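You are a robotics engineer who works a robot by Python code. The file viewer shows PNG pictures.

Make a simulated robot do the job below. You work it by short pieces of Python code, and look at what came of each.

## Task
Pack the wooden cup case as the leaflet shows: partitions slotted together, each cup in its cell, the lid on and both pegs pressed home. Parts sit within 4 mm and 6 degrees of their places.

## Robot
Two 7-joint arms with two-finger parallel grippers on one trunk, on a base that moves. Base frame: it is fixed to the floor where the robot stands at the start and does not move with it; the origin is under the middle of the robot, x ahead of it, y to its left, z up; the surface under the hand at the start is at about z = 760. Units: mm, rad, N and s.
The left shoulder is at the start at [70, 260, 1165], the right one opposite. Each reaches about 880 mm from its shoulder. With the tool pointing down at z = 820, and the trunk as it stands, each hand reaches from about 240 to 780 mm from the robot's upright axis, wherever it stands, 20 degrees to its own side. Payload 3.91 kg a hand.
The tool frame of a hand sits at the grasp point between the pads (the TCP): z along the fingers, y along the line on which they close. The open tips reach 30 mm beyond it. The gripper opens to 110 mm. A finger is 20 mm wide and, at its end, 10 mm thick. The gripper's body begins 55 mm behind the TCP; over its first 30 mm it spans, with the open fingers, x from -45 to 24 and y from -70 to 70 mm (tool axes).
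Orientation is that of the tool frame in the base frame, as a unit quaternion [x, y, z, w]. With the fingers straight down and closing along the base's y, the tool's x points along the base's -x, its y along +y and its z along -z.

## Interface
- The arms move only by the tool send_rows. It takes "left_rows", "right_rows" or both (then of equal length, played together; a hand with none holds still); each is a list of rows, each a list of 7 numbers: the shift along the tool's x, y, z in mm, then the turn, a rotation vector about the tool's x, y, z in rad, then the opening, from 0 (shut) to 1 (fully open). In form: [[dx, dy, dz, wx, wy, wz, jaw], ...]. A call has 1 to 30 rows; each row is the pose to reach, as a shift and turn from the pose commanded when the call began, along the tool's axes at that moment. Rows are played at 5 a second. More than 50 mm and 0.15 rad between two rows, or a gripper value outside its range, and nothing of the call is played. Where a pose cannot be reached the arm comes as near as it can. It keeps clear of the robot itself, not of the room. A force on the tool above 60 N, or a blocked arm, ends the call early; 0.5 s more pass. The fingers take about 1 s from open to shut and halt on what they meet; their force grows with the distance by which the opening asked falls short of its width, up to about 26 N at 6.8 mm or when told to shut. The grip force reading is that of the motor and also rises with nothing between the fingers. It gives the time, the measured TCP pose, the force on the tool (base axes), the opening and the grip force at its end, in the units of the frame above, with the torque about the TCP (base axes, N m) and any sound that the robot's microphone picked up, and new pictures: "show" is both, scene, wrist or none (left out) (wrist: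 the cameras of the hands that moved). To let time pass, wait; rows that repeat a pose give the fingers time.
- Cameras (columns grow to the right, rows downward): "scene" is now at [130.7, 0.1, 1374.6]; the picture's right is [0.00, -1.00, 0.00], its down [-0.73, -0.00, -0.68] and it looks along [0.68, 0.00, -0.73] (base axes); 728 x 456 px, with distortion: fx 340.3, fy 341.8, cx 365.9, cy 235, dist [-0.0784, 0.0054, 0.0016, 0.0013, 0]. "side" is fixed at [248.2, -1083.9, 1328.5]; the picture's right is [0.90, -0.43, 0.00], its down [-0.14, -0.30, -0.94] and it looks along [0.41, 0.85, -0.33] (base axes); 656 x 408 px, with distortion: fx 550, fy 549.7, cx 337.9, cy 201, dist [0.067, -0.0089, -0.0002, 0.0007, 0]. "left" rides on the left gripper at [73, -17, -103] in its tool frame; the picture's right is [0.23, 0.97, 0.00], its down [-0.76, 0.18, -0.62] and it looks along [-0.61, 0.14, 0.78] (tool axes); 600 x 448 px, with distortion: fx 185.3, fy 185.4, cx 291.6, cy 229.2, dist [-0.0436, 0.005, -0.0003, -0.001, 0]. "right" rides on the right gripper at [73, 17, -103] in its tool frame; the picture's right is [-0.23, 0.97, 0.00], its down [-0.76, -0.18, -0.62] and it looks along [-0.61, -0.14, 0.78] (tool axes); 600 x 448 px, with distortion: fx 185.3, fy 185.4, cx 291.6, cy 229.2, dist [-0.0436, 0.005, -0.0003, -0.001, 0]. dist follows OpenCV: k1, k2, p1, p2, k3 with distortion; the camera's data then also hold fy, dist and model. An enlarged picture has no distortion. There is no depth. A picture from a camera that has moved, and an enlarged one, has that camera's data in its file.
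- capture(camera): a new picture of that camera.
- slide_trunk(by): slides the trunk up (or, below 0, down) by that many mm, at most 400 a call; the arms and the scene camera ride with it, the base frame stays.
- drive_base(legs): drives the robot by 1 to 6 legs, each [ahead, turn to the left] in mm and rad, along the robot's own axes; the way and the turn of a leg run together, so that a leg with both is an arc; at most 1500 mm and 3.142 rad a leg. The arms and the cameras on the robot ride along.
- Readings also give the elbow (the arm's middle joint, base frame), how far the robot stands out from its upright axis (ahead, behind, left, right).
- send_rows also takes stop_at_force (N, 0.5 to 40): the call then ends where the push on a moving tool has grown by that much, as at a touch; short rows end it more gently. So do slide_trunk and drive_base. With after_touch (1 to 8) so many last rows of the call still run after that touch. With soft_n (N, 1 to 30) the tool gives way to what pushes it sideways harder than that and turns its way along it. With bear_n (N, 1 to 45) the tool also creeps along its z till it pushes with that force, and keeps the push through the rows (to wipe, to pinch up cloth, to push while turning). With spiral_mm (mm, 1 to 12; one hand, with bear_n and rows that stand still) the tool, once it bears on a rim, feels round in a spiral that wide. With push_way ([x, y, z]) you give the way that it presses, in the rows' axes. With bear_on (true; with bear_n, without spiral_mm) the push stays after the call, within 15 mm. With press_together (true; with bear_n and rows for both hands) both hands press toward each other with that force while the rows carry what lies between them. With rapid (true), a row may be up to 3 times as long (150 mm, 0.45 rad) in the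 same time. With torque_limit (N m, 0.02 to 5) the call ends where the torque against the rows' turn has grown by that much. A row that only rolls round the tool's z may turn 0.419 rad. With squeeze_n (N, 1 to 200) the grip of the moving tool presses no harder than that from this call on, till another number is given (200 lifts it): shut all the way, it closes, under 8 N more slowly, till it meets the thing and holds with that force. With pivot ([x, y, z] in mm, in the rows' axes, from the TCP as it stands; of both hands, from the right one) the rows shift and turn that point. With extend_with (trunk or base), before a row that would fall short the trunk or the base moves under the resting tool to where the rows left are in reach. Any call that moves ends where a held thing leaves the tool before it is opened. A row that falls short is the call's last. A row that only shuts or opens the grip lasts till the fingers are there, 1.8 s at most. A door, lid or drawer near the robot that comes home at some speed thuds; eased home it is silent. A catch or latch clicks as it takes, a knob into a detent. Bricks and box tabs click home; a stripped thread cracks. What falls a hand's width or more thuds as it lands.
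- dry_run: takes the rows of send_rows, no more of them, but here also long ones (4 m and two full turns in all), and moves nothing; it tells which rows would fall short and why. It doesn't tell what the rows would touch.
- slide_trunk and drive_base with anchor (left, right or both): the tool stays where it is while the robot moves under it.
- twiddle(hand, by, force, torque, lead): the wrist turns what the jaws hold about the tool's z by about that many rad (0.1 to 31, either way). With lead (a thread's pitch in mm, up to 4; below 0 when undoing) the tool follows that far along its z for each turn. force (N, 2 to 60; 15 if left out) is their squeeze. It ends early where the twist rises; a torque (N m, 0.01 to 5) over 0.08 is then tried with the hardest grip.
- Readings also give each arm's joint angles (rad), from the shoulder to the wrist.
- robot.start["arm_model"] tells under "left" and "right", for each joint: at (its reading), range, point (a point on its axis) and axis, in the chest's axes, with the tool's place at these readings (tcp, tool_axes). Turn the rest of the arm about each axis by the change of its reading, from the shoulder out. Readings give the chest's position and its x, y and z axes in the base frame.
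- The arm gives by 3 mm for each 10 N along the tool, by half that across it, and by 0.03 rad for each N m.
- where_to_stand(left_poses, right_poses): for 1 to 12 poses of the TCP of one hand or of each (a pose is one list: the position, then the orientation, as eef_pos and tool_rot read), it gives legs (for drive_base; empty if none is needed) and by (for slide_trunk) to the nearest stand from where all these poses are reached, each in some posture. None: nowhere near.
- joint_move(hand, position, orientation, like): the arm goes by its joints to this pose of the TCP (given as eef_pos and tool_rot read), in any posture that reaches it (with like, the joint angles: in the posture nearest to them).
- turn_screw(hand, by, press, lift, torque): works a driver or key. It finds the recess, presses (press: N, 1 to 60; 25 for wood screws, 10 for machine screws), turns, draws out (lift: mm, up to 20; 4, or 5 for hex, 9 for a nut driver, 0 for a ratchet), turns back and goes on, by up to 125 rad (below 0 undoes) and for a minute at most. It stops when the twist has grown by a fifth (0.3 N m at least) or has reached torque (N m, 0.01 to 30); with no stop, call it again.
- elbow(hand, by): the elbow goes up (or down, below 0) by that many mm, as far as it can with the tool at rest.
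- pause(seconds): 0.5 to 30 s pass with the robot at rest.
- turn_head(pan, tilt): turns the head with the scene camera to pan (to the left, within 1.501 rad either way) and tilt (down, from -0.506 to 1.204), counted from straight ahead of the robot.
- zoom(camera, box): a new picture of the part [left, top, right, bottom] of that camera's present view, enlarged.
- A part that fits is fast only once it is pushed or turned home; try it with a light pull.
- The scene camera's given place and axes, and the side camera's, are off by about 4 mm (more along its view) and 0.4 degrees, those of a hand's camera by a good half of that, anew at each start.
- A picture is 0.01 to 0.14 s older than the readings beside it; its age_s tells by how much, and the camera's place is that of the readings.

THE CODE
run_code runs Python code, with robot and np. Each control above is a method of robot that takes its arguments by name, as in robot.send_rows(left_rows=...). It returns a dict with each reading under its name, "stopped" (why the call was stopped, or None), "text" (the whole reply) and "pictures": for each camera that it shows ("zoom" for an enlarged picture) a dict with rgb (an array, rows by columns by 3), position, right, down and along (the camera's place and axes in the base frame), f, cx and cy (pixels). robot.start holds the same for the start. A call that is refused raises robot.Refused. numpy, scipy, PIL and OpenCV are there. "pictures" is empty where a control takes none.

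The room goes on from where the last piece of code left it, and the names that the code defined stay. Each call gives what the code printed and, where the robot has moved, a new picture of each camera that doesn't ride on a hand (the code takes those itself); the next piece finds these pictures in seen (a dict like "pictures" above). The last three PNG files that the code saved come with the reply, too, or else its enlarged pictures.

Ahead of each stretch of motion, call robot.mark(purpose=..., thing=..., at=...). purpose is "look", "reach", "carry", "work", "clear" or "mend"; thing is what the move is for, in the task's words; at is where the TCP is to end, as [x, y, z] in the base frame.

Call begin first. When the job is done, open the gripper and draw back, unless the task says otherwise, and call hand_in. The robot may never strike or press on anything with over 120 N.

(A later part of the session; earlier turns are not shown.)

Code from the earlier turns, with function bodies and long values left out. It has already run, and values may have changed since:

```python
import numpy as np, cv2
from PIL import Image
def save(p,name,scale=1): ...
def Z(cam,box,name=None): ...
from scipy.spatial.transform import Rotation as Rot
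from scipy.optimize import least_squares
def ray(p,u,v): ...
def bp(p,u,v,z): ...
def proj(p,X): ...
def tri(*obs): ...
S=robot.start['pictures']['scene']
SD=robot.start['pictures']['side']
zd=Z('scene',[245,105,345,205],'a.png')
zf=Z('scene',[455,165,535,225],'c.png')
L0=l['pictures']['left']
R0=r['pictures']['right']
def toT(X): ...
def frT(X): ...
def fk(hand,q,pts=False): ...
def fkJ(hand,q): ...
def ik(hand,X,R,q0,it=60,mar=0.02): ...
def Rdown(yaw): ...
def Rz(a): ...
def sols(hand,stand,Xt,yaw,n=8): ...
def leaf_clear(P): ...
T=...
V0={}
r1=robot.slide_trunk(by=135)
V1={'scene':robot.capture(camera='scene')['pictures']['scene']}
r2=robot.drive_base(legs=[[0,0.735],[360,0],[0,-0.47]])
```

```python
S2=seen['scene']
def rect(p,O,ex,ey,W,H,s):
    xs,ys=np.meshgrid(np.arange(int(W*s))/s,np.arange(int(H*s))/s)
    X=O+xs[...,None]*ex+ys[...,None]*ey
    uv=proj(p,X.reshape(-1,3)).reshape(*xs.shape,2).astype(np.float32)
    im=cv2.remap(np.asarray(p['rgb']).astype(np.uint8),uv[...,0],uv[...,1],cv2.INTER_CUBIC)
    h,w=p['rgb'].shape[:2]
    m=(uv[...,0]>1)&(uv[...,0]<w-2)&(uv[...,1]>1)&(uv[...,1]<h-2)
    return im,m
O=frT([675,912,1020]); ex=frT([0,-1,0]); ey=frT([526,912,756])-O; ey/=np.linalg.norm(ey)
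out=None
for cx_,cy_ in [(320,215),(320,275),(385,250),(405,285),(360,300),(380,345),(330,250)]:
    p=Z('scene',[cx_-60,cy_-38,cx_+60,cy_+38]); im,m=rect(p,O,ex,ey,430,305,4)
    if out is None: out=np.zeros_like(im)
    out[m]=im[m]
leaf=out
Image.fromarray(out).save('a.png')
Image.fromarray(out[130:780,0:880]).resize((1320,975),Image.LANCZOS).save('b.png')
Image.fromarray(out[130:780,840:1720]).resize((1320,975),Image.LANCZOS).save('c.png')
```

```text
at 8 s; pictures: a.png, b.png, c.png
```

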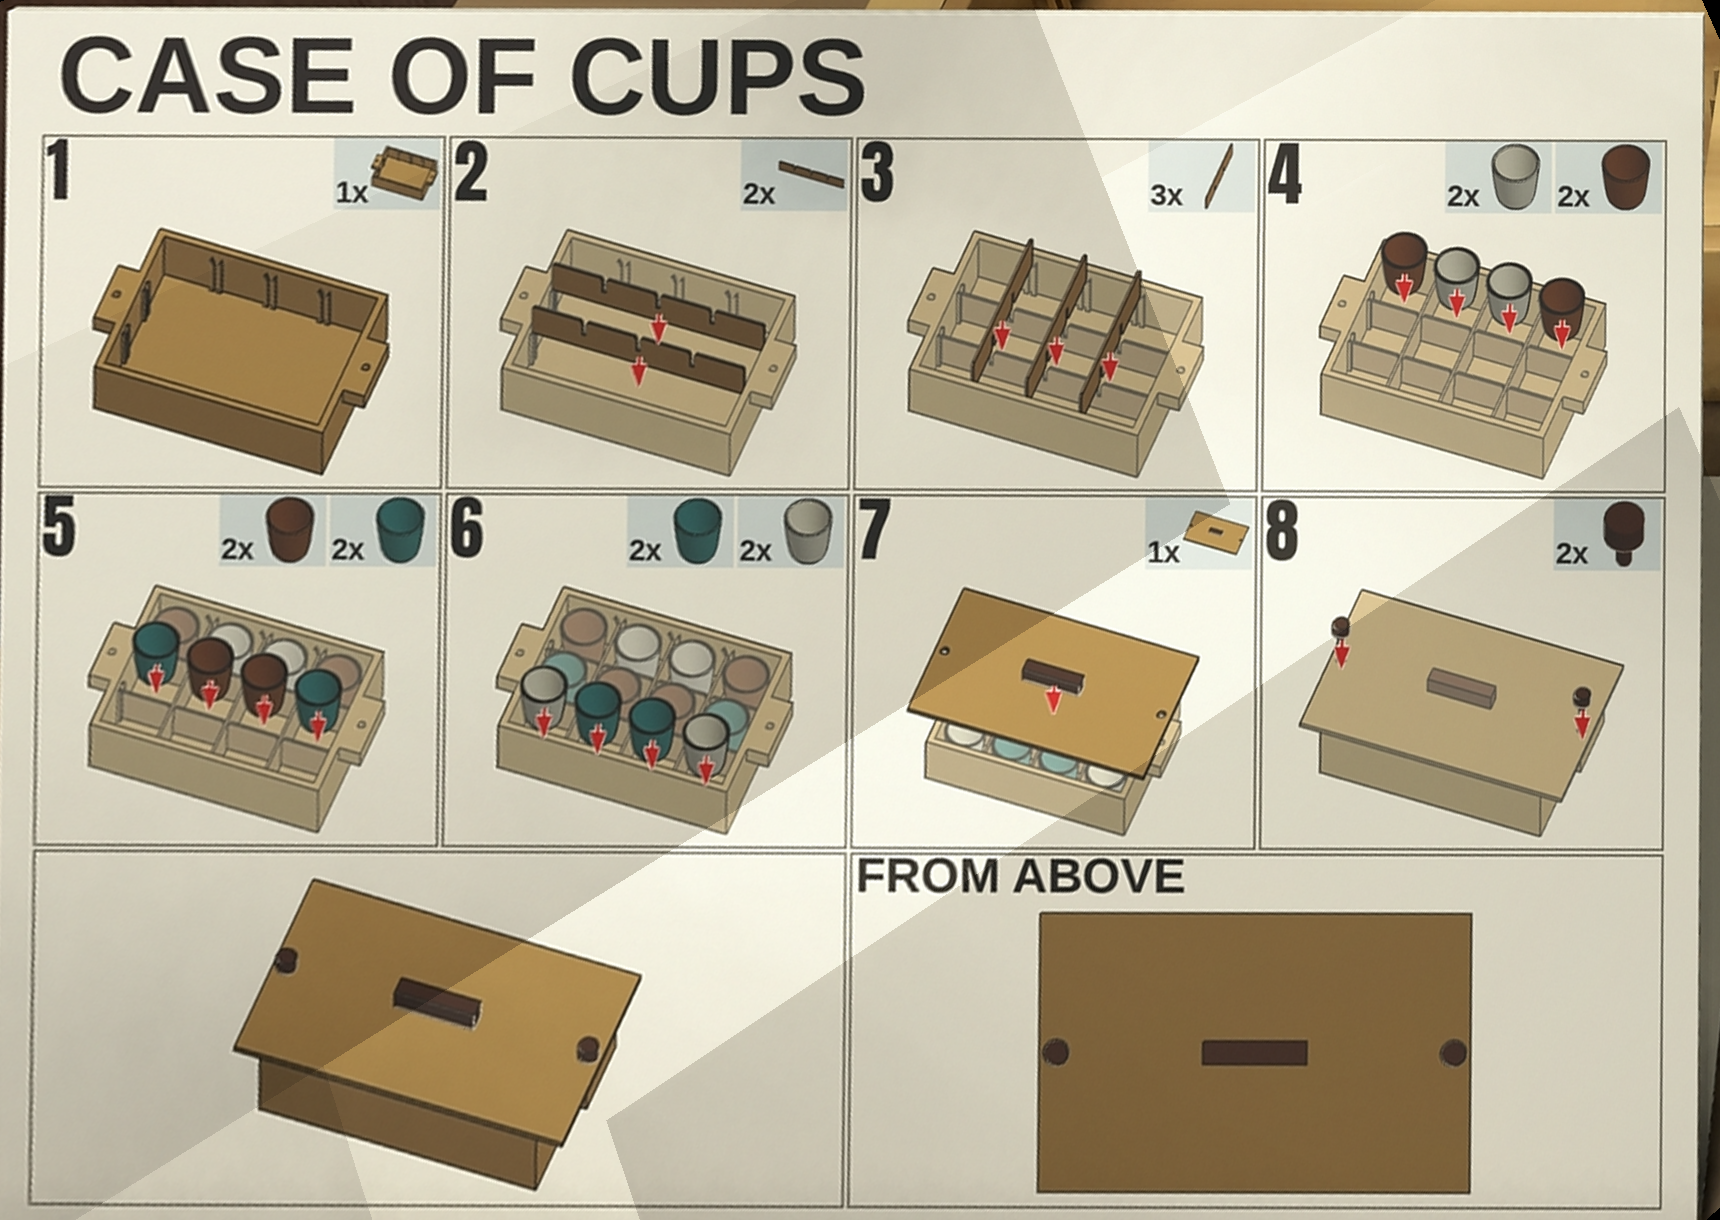

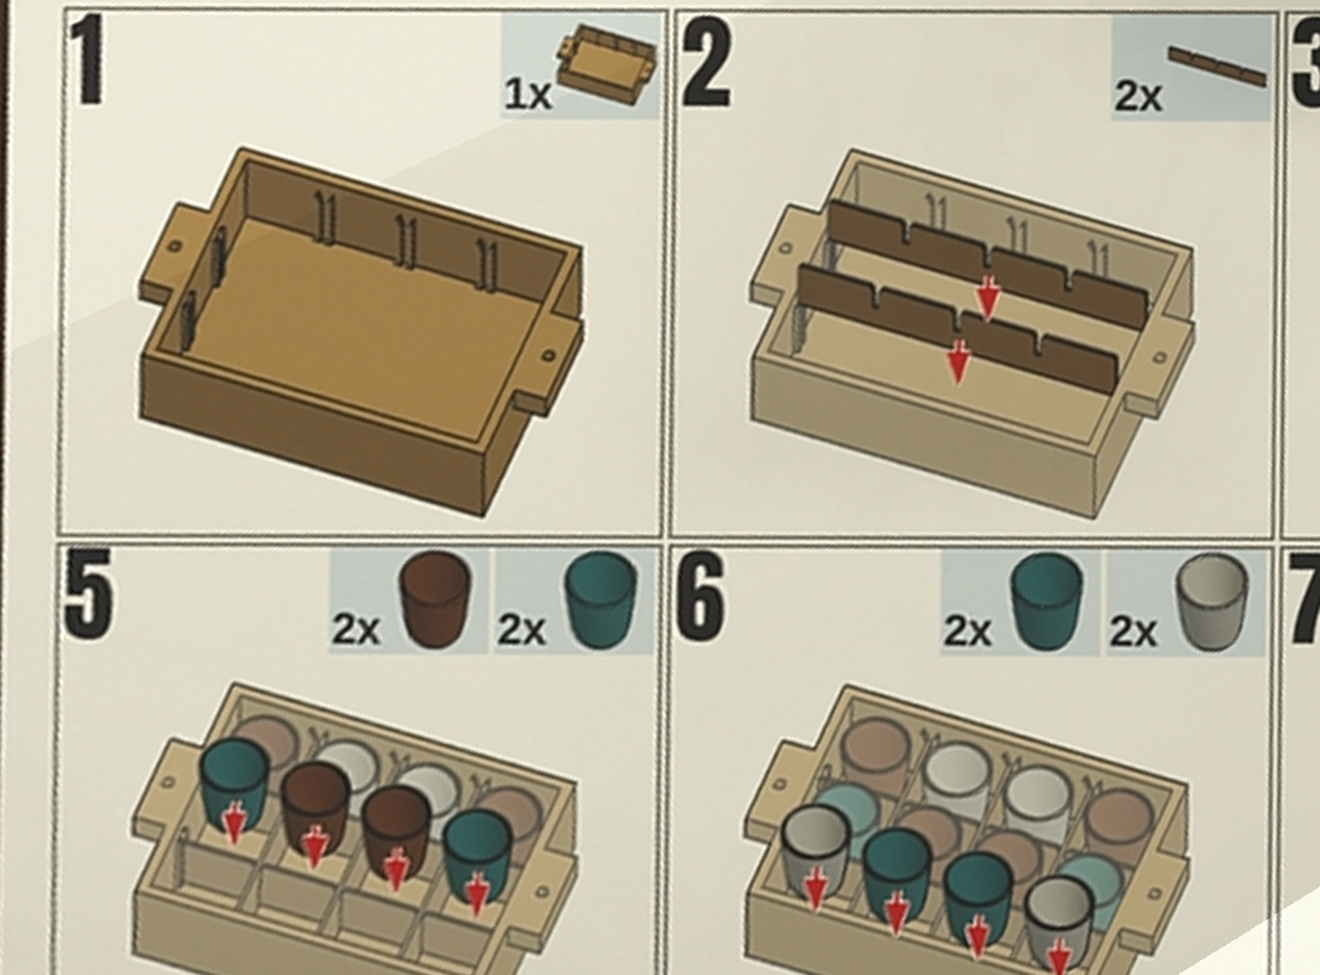

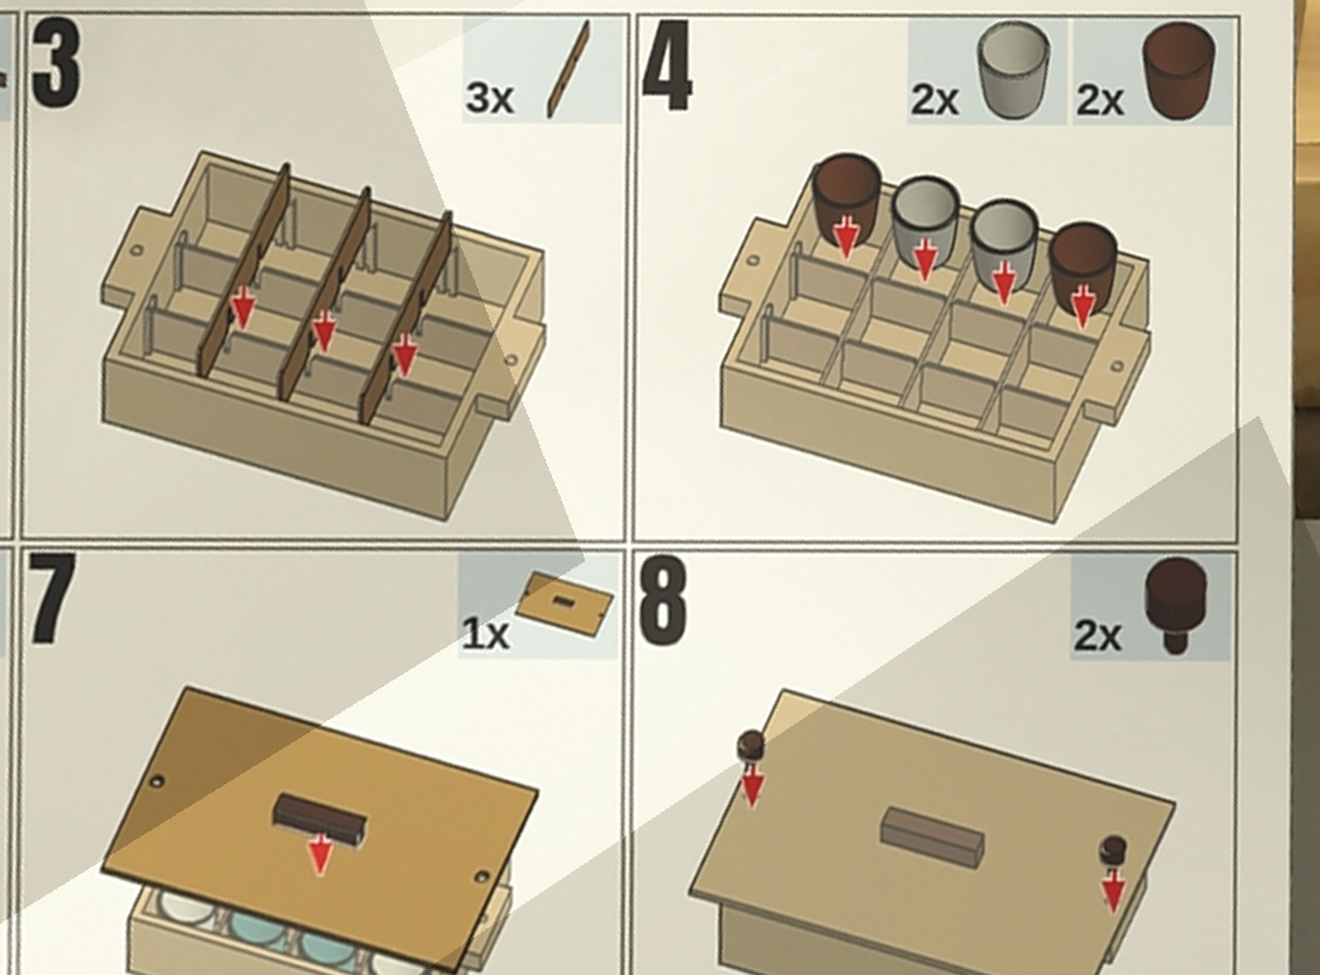

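```python
V2={'scene':S2}
for n,b in dict(case=[370,195,495,290],lid=[480,260,660,410],peg=[635,340,725,405],c1=[430,335,550,450],c2=[510,375,640,455],c3=[590,390,720,455]).items(): V2[n]=Z('scene',b)
VS={'case':Z('side',[325,163,435,232])}
save(V2['case'],'a.png',2); save(V1['f'],'b.png',2); save(VS['case'],'c.png',2)
```

```text
at 8 s; pictures: a.png, b.png, c.png
```

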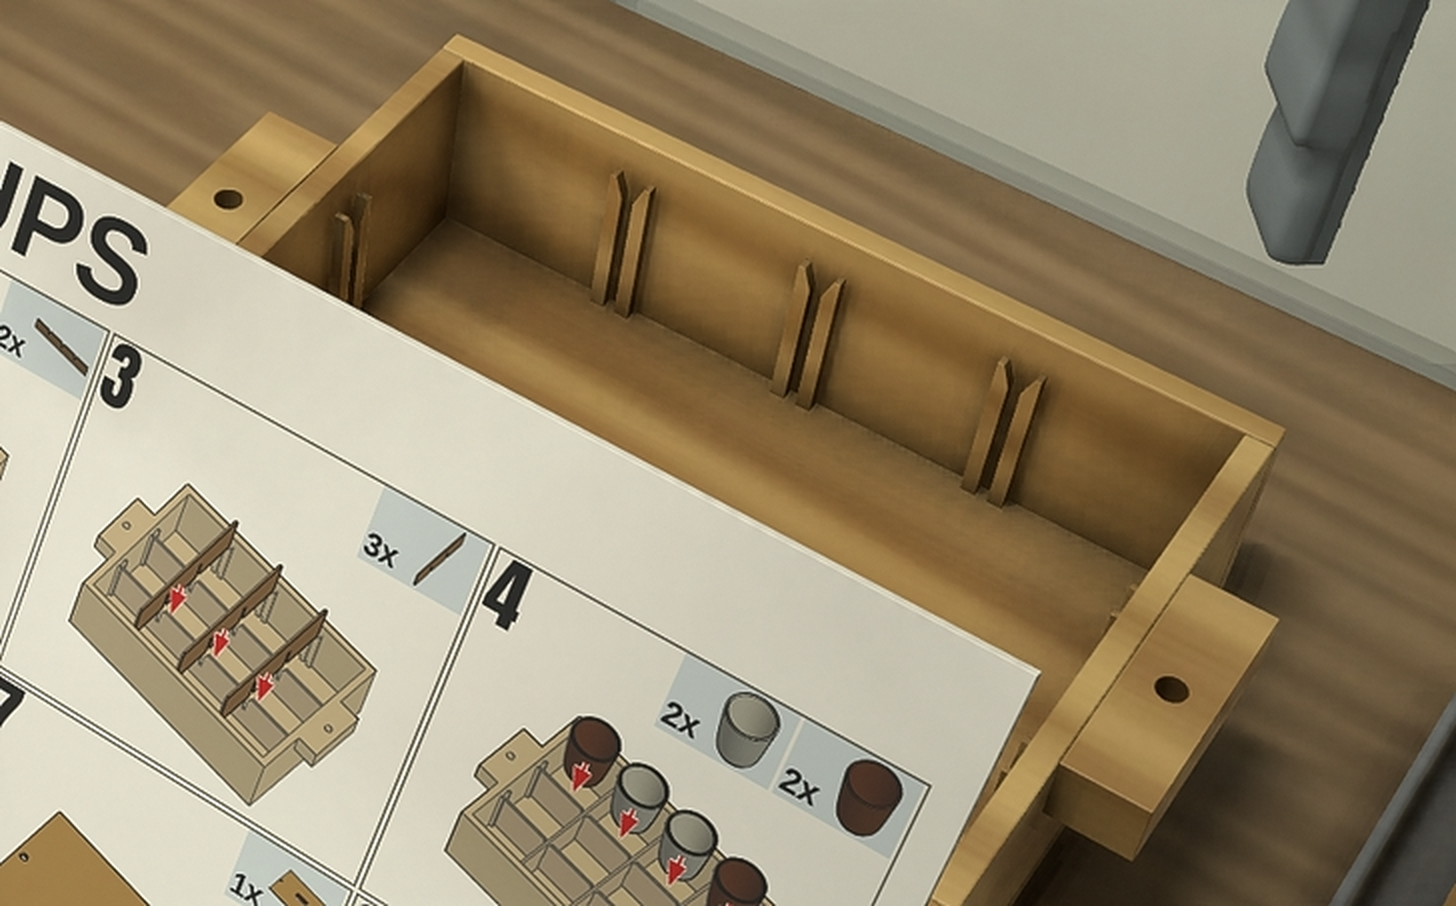

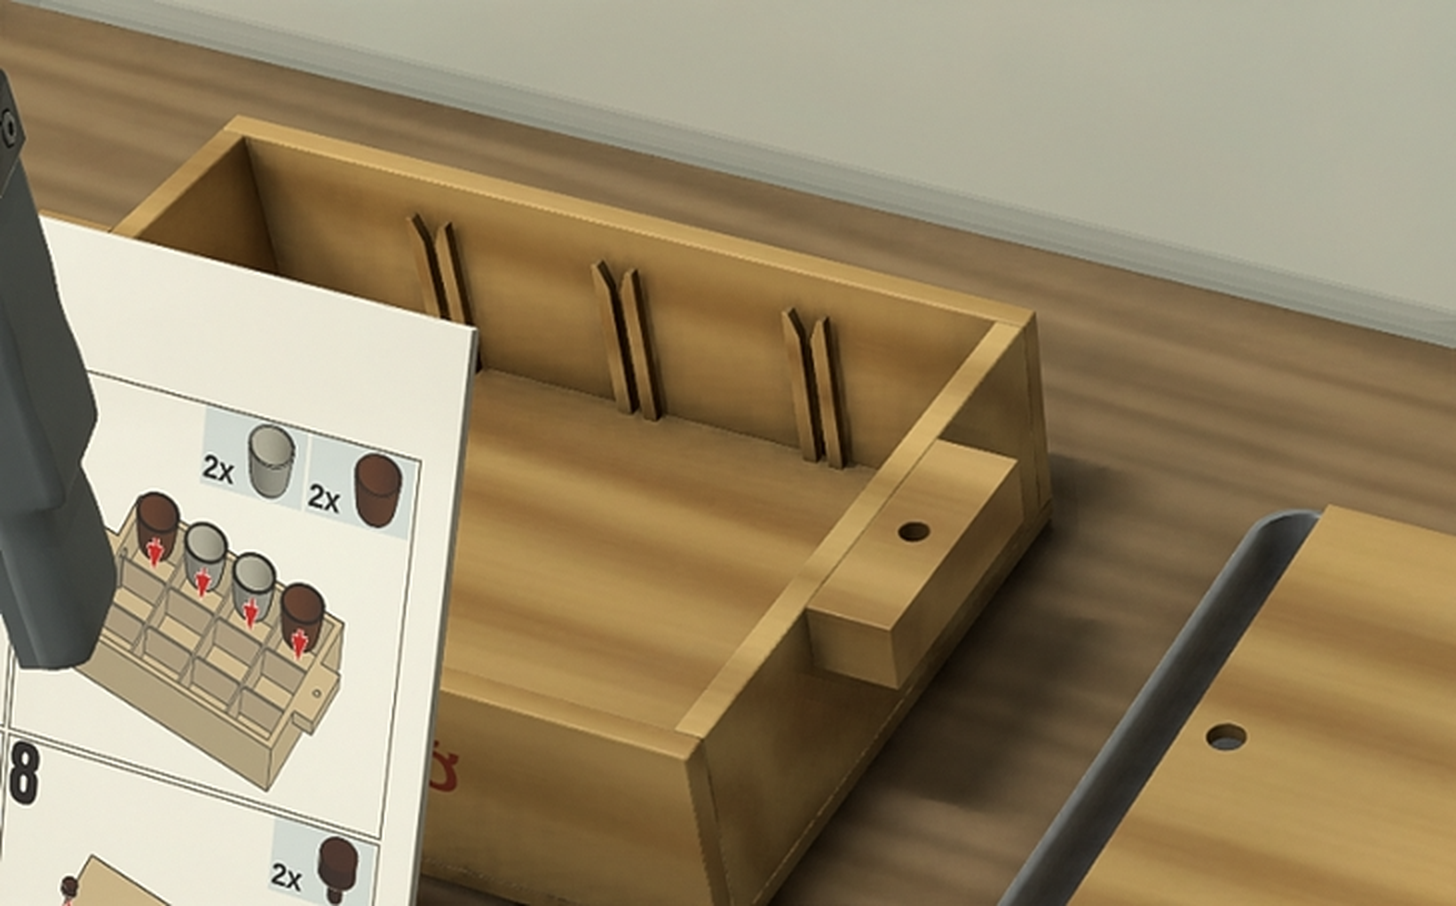

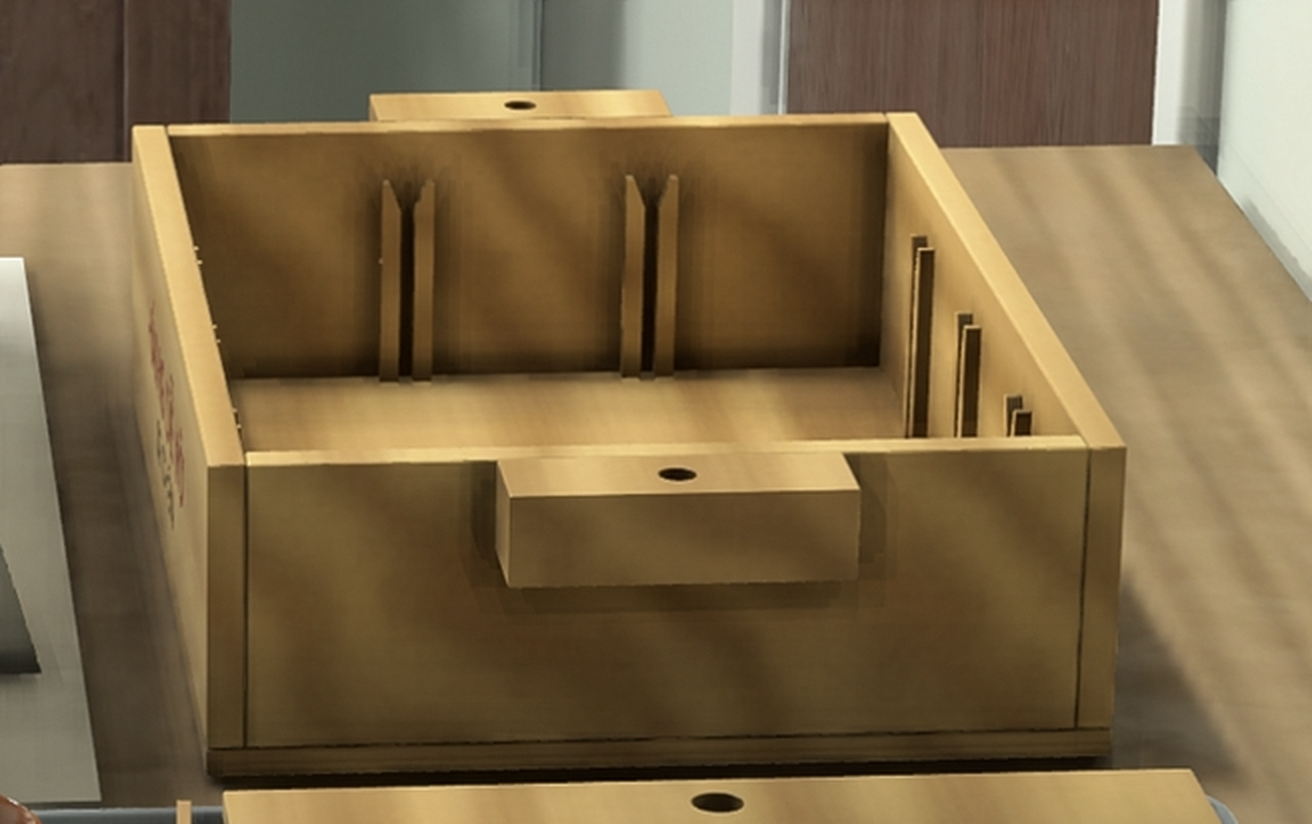

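```python
OBS=[]  # (name, pic, camtype, u, v, sigma)
def add(p,ct,d,s=1,sig=1.0):
    for n,(u,v) in d.items(): OBS.append((n,p,ct,(u+0.5)/s-0.5,(v+0.5)/s-0.5,sig))
CAL={c:np.zeros(6) for c in ('scene','side','left','right')}
PRI={'scene':[3,3,5,.007,.007,.007],'side':[3,3,5,.007,.007,.007],'left':[2,2,3,.004,.004,.004],'right':[2,2,3,.004,.004,.004]}
def cal(p,ct,c=None):
    c=CAL[ct] if c is None else c
    B=np.array([p['right'],p['down'],p['along']],float).T
    U,_,Vt=np.linalg.svd(B);B=U@Vt
    q=dict(p); q['position']=np.array(p['position'])+B@c[:3]
    B2=B@Rot.from_rotvec(c[3:]).as_matrix(); q['right'],q['down'],q['along']=B2.T
    return q
PTS={}
def BA(show=True,fixed={}):
    names=sorted({o[0] for o in OBS if sum(1 for x in OBS if x[0]==o[0])>1 or o[0] in fixed})
    obs=[o for o in OBS if o[0] in names]
    free=[n for n in names if n not in fixed]
    X0=[tri(*[(cal(o[1],o[2]),o[3],o[4]) for o in obs if o[0]==n])[0] for n in free]
    cts=list(CAL)
    def un(x): 
        P=dict(zip(free,x[24:].reshape(-1,3)));P.update(fixed); return dict(zip(cts,x[:24].reshape(4,6))),P
    groups={}
    for o in obs: groups.setdefault(id(o[1]),[]).append(o)
    def res(x,det=False):
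        C,P=un(x); r=[];D=[]
        for g in groups.values():
            q=cal(g[0][1],g[0][2],C[g[0][2]])
            e=proj(q,[P[o[0]] for o in g])-np.array([[o[3],o[4]] for o in g])
            r.append((e/np.array([[o[5]] for o in g])).ravel())
            if det: D+=[(o[0],o[2],ee) for o,ee in zip(g,e)]
        if det: return D
        for c in cts: r.append(C[c]/PRI[c])
        return np.concatenate(r)
    x0=np.r_[np.concatenate([CAL[c] for c in cts]),np.ravel(X0)]
    sol=least_squares(res,x0,x_scale=np.r_[np.tile([1,1,1,.002,.002,.002],4),np.ones(3*len(free))],loss='soft_l1',f_scale=1.5)
    C,P=un(sol.x); CAL.update(C); PTS.update(P)
    cov=np.linalg.inv(sol.jac.T@sol.jac); sd=np.sqrt(np.diag(cov))
    if show:
        for i,c in enumerate(cts): print(c,C[c][:3],np.degrees(C[c][3:]).round(2).tolist(),'sd',sd[6*i:6*i+3])
        for i,n in enumerate(free): print(n,toT(P[n]),'sd',sd[24+3*i:27+3*i])
        D=res(sol.x,True); print('rms',np.sqrt(np.mean([d[2]**2 for d in D])),'big',[(d[0],d[1],d[2]) for d in D if np.abs(d[2]).max()>2])
add(V2['case'],'scene',dict(BL=(457,35),BR=(1285,430),hL=(228,199),hR=(1172,689),lugRB=(1278,620),lugRF=(1152,809),lugLB=(269,112),iBL=(464,60),iBR=(1244,435),fBL=(449,218)),2)
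add(V1['f'],'scene',dict(BL=(238,116),BR=(1035,311),FR=(686,760),hR=(914,531),lugRB=(1018,459),lugRF=(891,627),lidL=(1226,737),iBL=(246,138),iBR=(997,322)),2)
add(VS['case'],'side',dict(BL=(917,113),BR=(1126,447),FR=(208,465),hL=(520,104),hR=(677,474),lugRF=(511,497),lugRB=(860,489),lugLB=(659,90),fBL=(880,366),lidL=(717,802),iBL=(886,124),iBR=(1081,435)),2)
add(zd,'scene',dict(BR=(519,124),hR=(465,207),lugRB=(511,178),lugRF=(456,246),lidL=(601,297)))
add(zf,'scene',dict(lidR=(45,238)))
BA()
save(V2['lid'],'a.png',2); save(V1['d'],'b.png',2); save(V0['de'],'c.png',2)
```

```text
scene [-1.   1.5 -2.5] [-0.04, 0.24, -0.13] sd [2.6 2.5 4.2]
side [ 0.5 -0.3 -0.1] [-0.08, -0.0, -0.2] sd [2.8 2.7 4.5]
left [ 0. -0.  0.] [-0.0, 0.0, -0.0] sd [2. 2. 3.]
right [-0. -0. -0.] [0.0, -0.0, -0.0] sd [2. 2. 3.]
BL [952.9 778.3 830.8] sd [5.5 3.8 5.8]
BR [951.8 498.2 832.1] sd [4.6 3.8 5.1]
FR [739.  498.1 831.8] sd [4.2 3.4 4.8]
fBL [943.8 768.3 762. ] sd [5.6 3.8 5.9]
hL [846.2 791.8 831.2] sd [5.3 3.5 5.7]
hR [845.4 484.6 832.6] sd [4.4 3.6 4.9]
iBL [943.2 769.4 830.8] sd [5.4 3.8 5.7]
iBR [942.9 506.6 832.2] sd [4.6 3.8 5.1]
lidL [841.7 389.3 790.7] sd [4.3 3.6 4.8]
lugLB [886.1 804.7 830.8] sd [5.4 3.6 5.8]
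lugRB [885.3 471.7 832.7] sd [4.4 3.6 4.9]
lugRF [806.1 471.8 832.2] sd [4.3 3.5 4.8]
rms 0.42585076027872626 big [('lugRB', 'scene', array([-0.2,  2. ]))]
at 8 s; pictures: a.png, b.png, c.png
```

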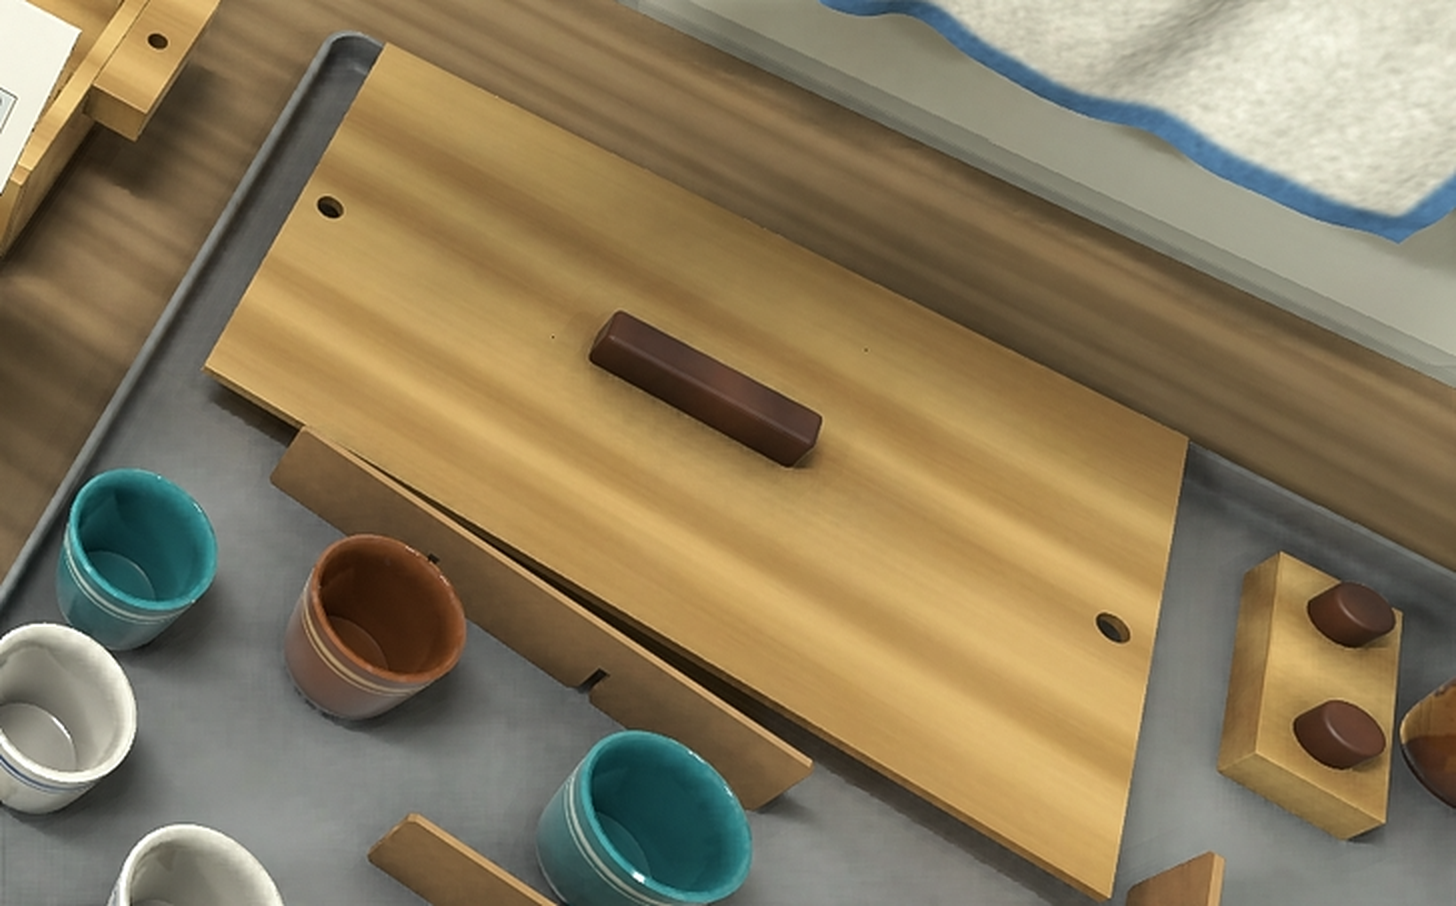

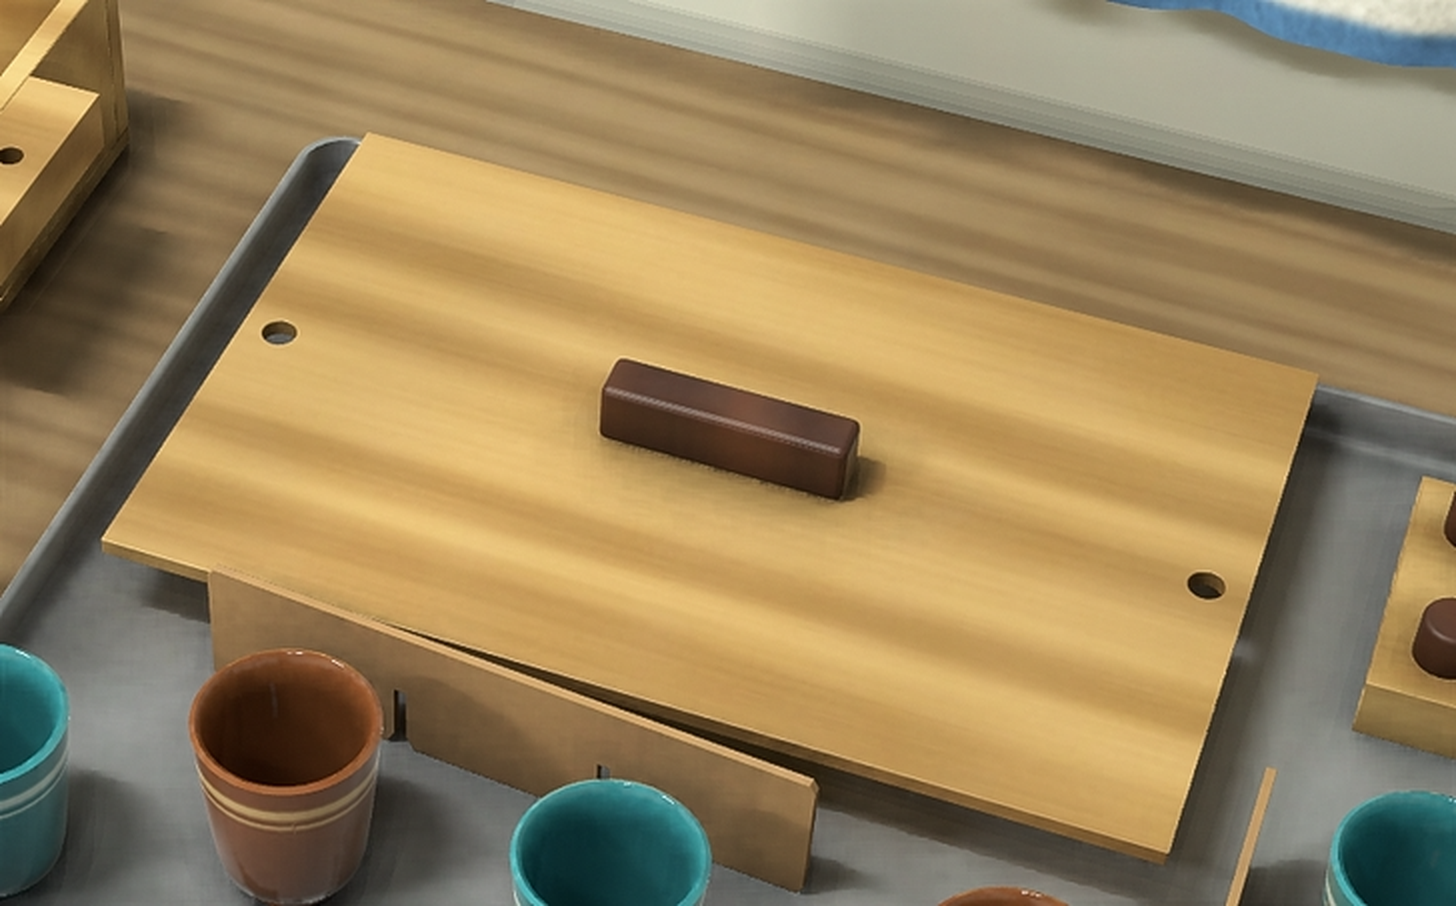

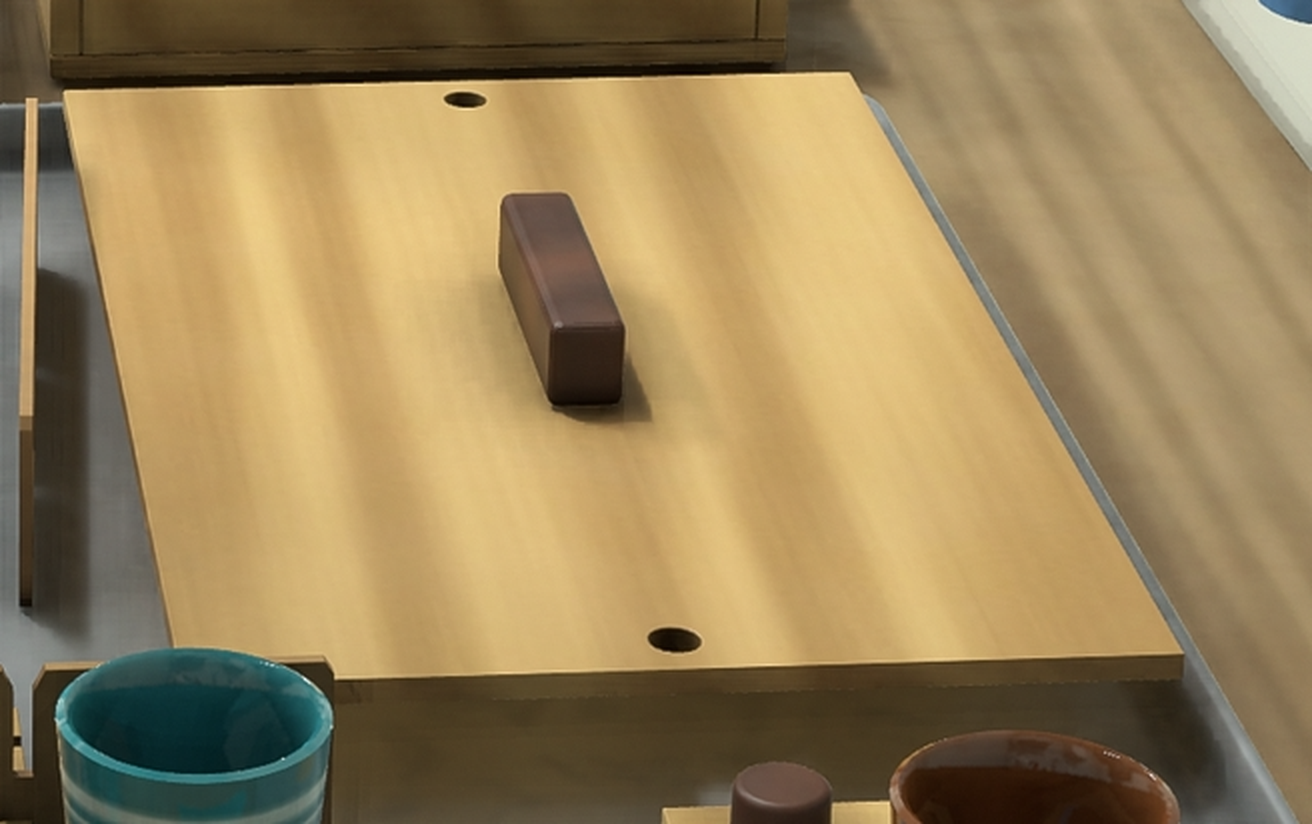

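```python
add(V2['lid'],'scene',dict(hR=(157,41),lidL=(330,208),lidR=(1113,628),lBL=(386,43),lBR=(1189,437),lFR=(1112,896),lFL=(203,367)),2)
add(V1['d'],'scene',dict(hR=(10,156),lidL=(279,333),lidR=(1206,585),lBL=(367,132),lBR=(1319,375),lFR=(1169,854),lFL=(102,540)),2)
add(V0['de'],'side',dict(lidL=(465,100),lidR=(675,640),lBL=(850,72),lBR=(1183,655),lFL=(64,91)),2)
robot.mark(purpose='reach',thing='long partition',at=frT([658,-7,1187]).tolist())
r3=robot.drive_base(legs=[[0,-1.665]]); print(r3['text'])
L3=robot.capture(camera='left')['pictures']['left']; save(L3,'a.png',2)
print(toT(r3['left_eef_pos']),toT(r3['chest position']))
```

```text
clock: 12.8
left_eef_pos: [604.8, -253.6, 1189.8]
left_tool_rot: [0.644, 0.765, 0.001, 0.0]
left_force: [-0.2, -0.1, 0.4]
left_ft_torque: [-0.04, -0.03, 0.0]
left_gripper_width: 109.7
left_finger_force: 0.0
left_joint angles: [2.087, 0.524, -1.915, 1.655, -1.464, 0.436, 2.648]
left_elbow: [745.3, -53.9, 1459.1]
right_eef_pos: [83.9, -343.7, 1137.1]
right_tool_rot: [0.645, 0.765, 0.0, 0.001]
right_force: [-0.3, -0.1, 0.2]
right_ft_torque: [0.0, -0.02, 0.0]
right_gripper_width: 109.9
right_finger_force: 0.2
right_joint angles: [1.958, 0.595, -1.866, 1.691, -1.461, 0.307, 2.637]
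right_elbow: [-112.6, -209.2, 1415.2]
trunk travel left (down, up): [-809.0, 131.0]
robot x, y, heading: [259.1, 240.0, -1.395]
stands out: [597.0, 284.0, 500.0, 525.0]
chest position: [261.8, 238.5, 1299.5]
chest axes: [[0.1708, -0.9853, -0.0002], [0.9853, 0.1708, 0.0008], [-0.0008, -0.0003, 1.0]]
head pan, tilt: [0.002, 0.82]
[ 655.7  -13.1 1189.8] [ 155.6  318.1 1299.5]
at 13 s; pictures: scene, side, a.png
```

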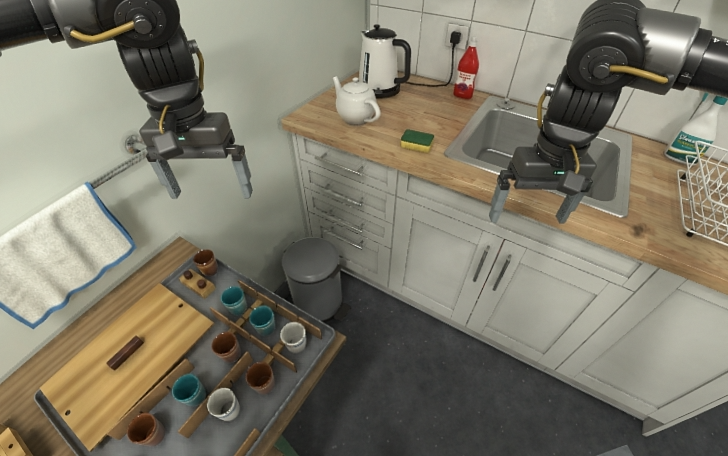

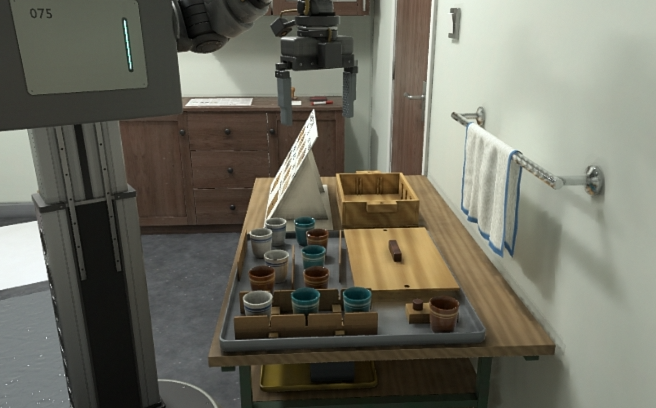

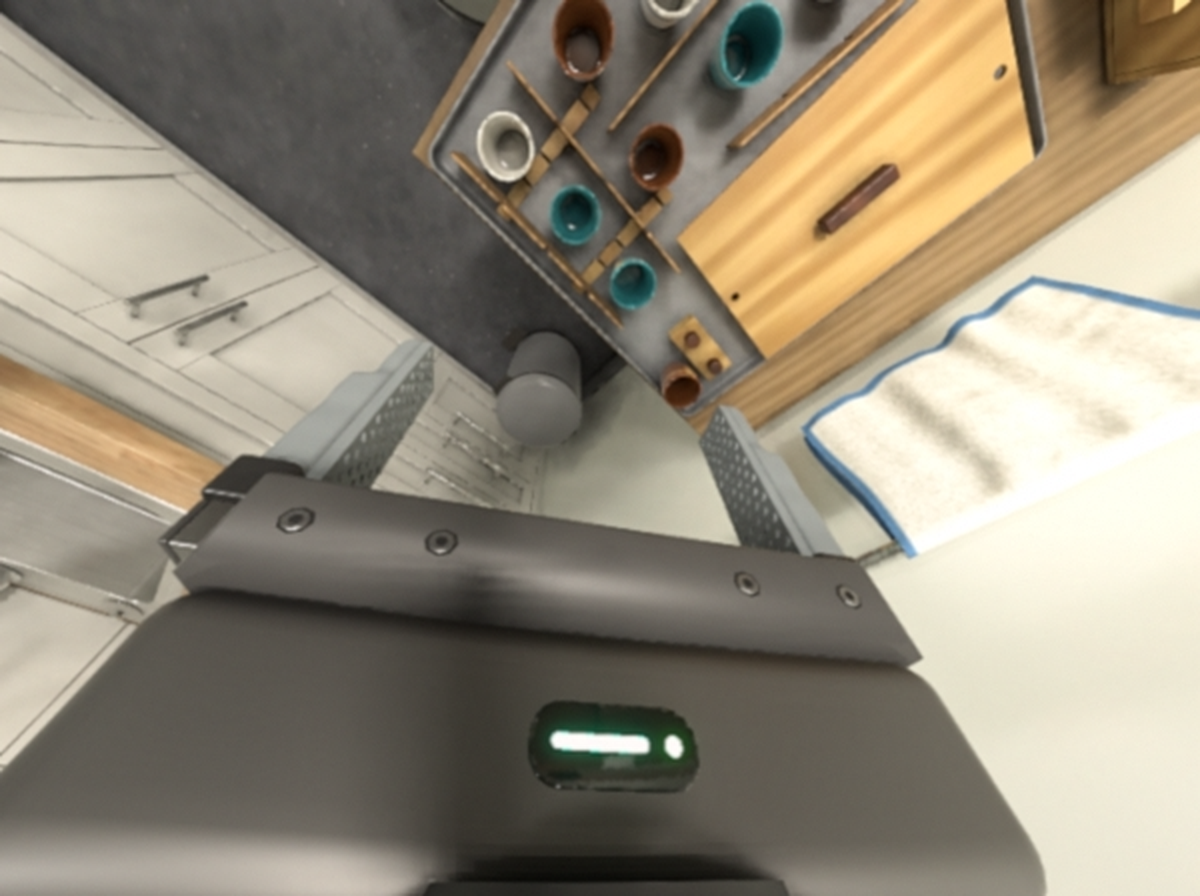

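```python
V3={'scene':seen['scene'],'rack':Z('scene',[200,272,335,385]),'lid':Z('scene',[0,280,230,455])}
robot.mark(purpose='look',thing='tray and case',at=r3['left_eef_pos'])
r4=robot.turn_head(pan=1.05,tilt=0.95); print(r4['text'][-200:])
V4={'scene':r4['pictures']['scene']}
def boxT(cam_pic,Xs,pad=6):
    uv=proj(cam_pic,[frT(X) for X in Xs]); return [uv[:,0].min()-pad,uv[:,1].min()-pad,uv[:,0].max()+pad,uv[:,1].max()+pad]
V4['rack']=Z('scene',boxT(V4['scene'],[(495,60,805),(775,60,805),(495,-50,805),(775,-50,805),(495,60,755),(775,60,755)]))
save(V4['rack'],'a.png',2); save(V3['rack'],'b.png',2); save(V1['c'],'c.png',2)
```

```text
1.393]
stands out: [597.0, 284.0, 501.0, 524.0]
chest position: [262.7, 239.2, 1299.9]
chest axes: [[0.172, -0.9851, -0.0002], [0.9851, 0.172, 0.0], [0.0, -0.0002, 1.0]]
head pan, tilt: [1.052, 0.949]
at 14 s; pictures: scene, side, a.png, b.png, c.png
```

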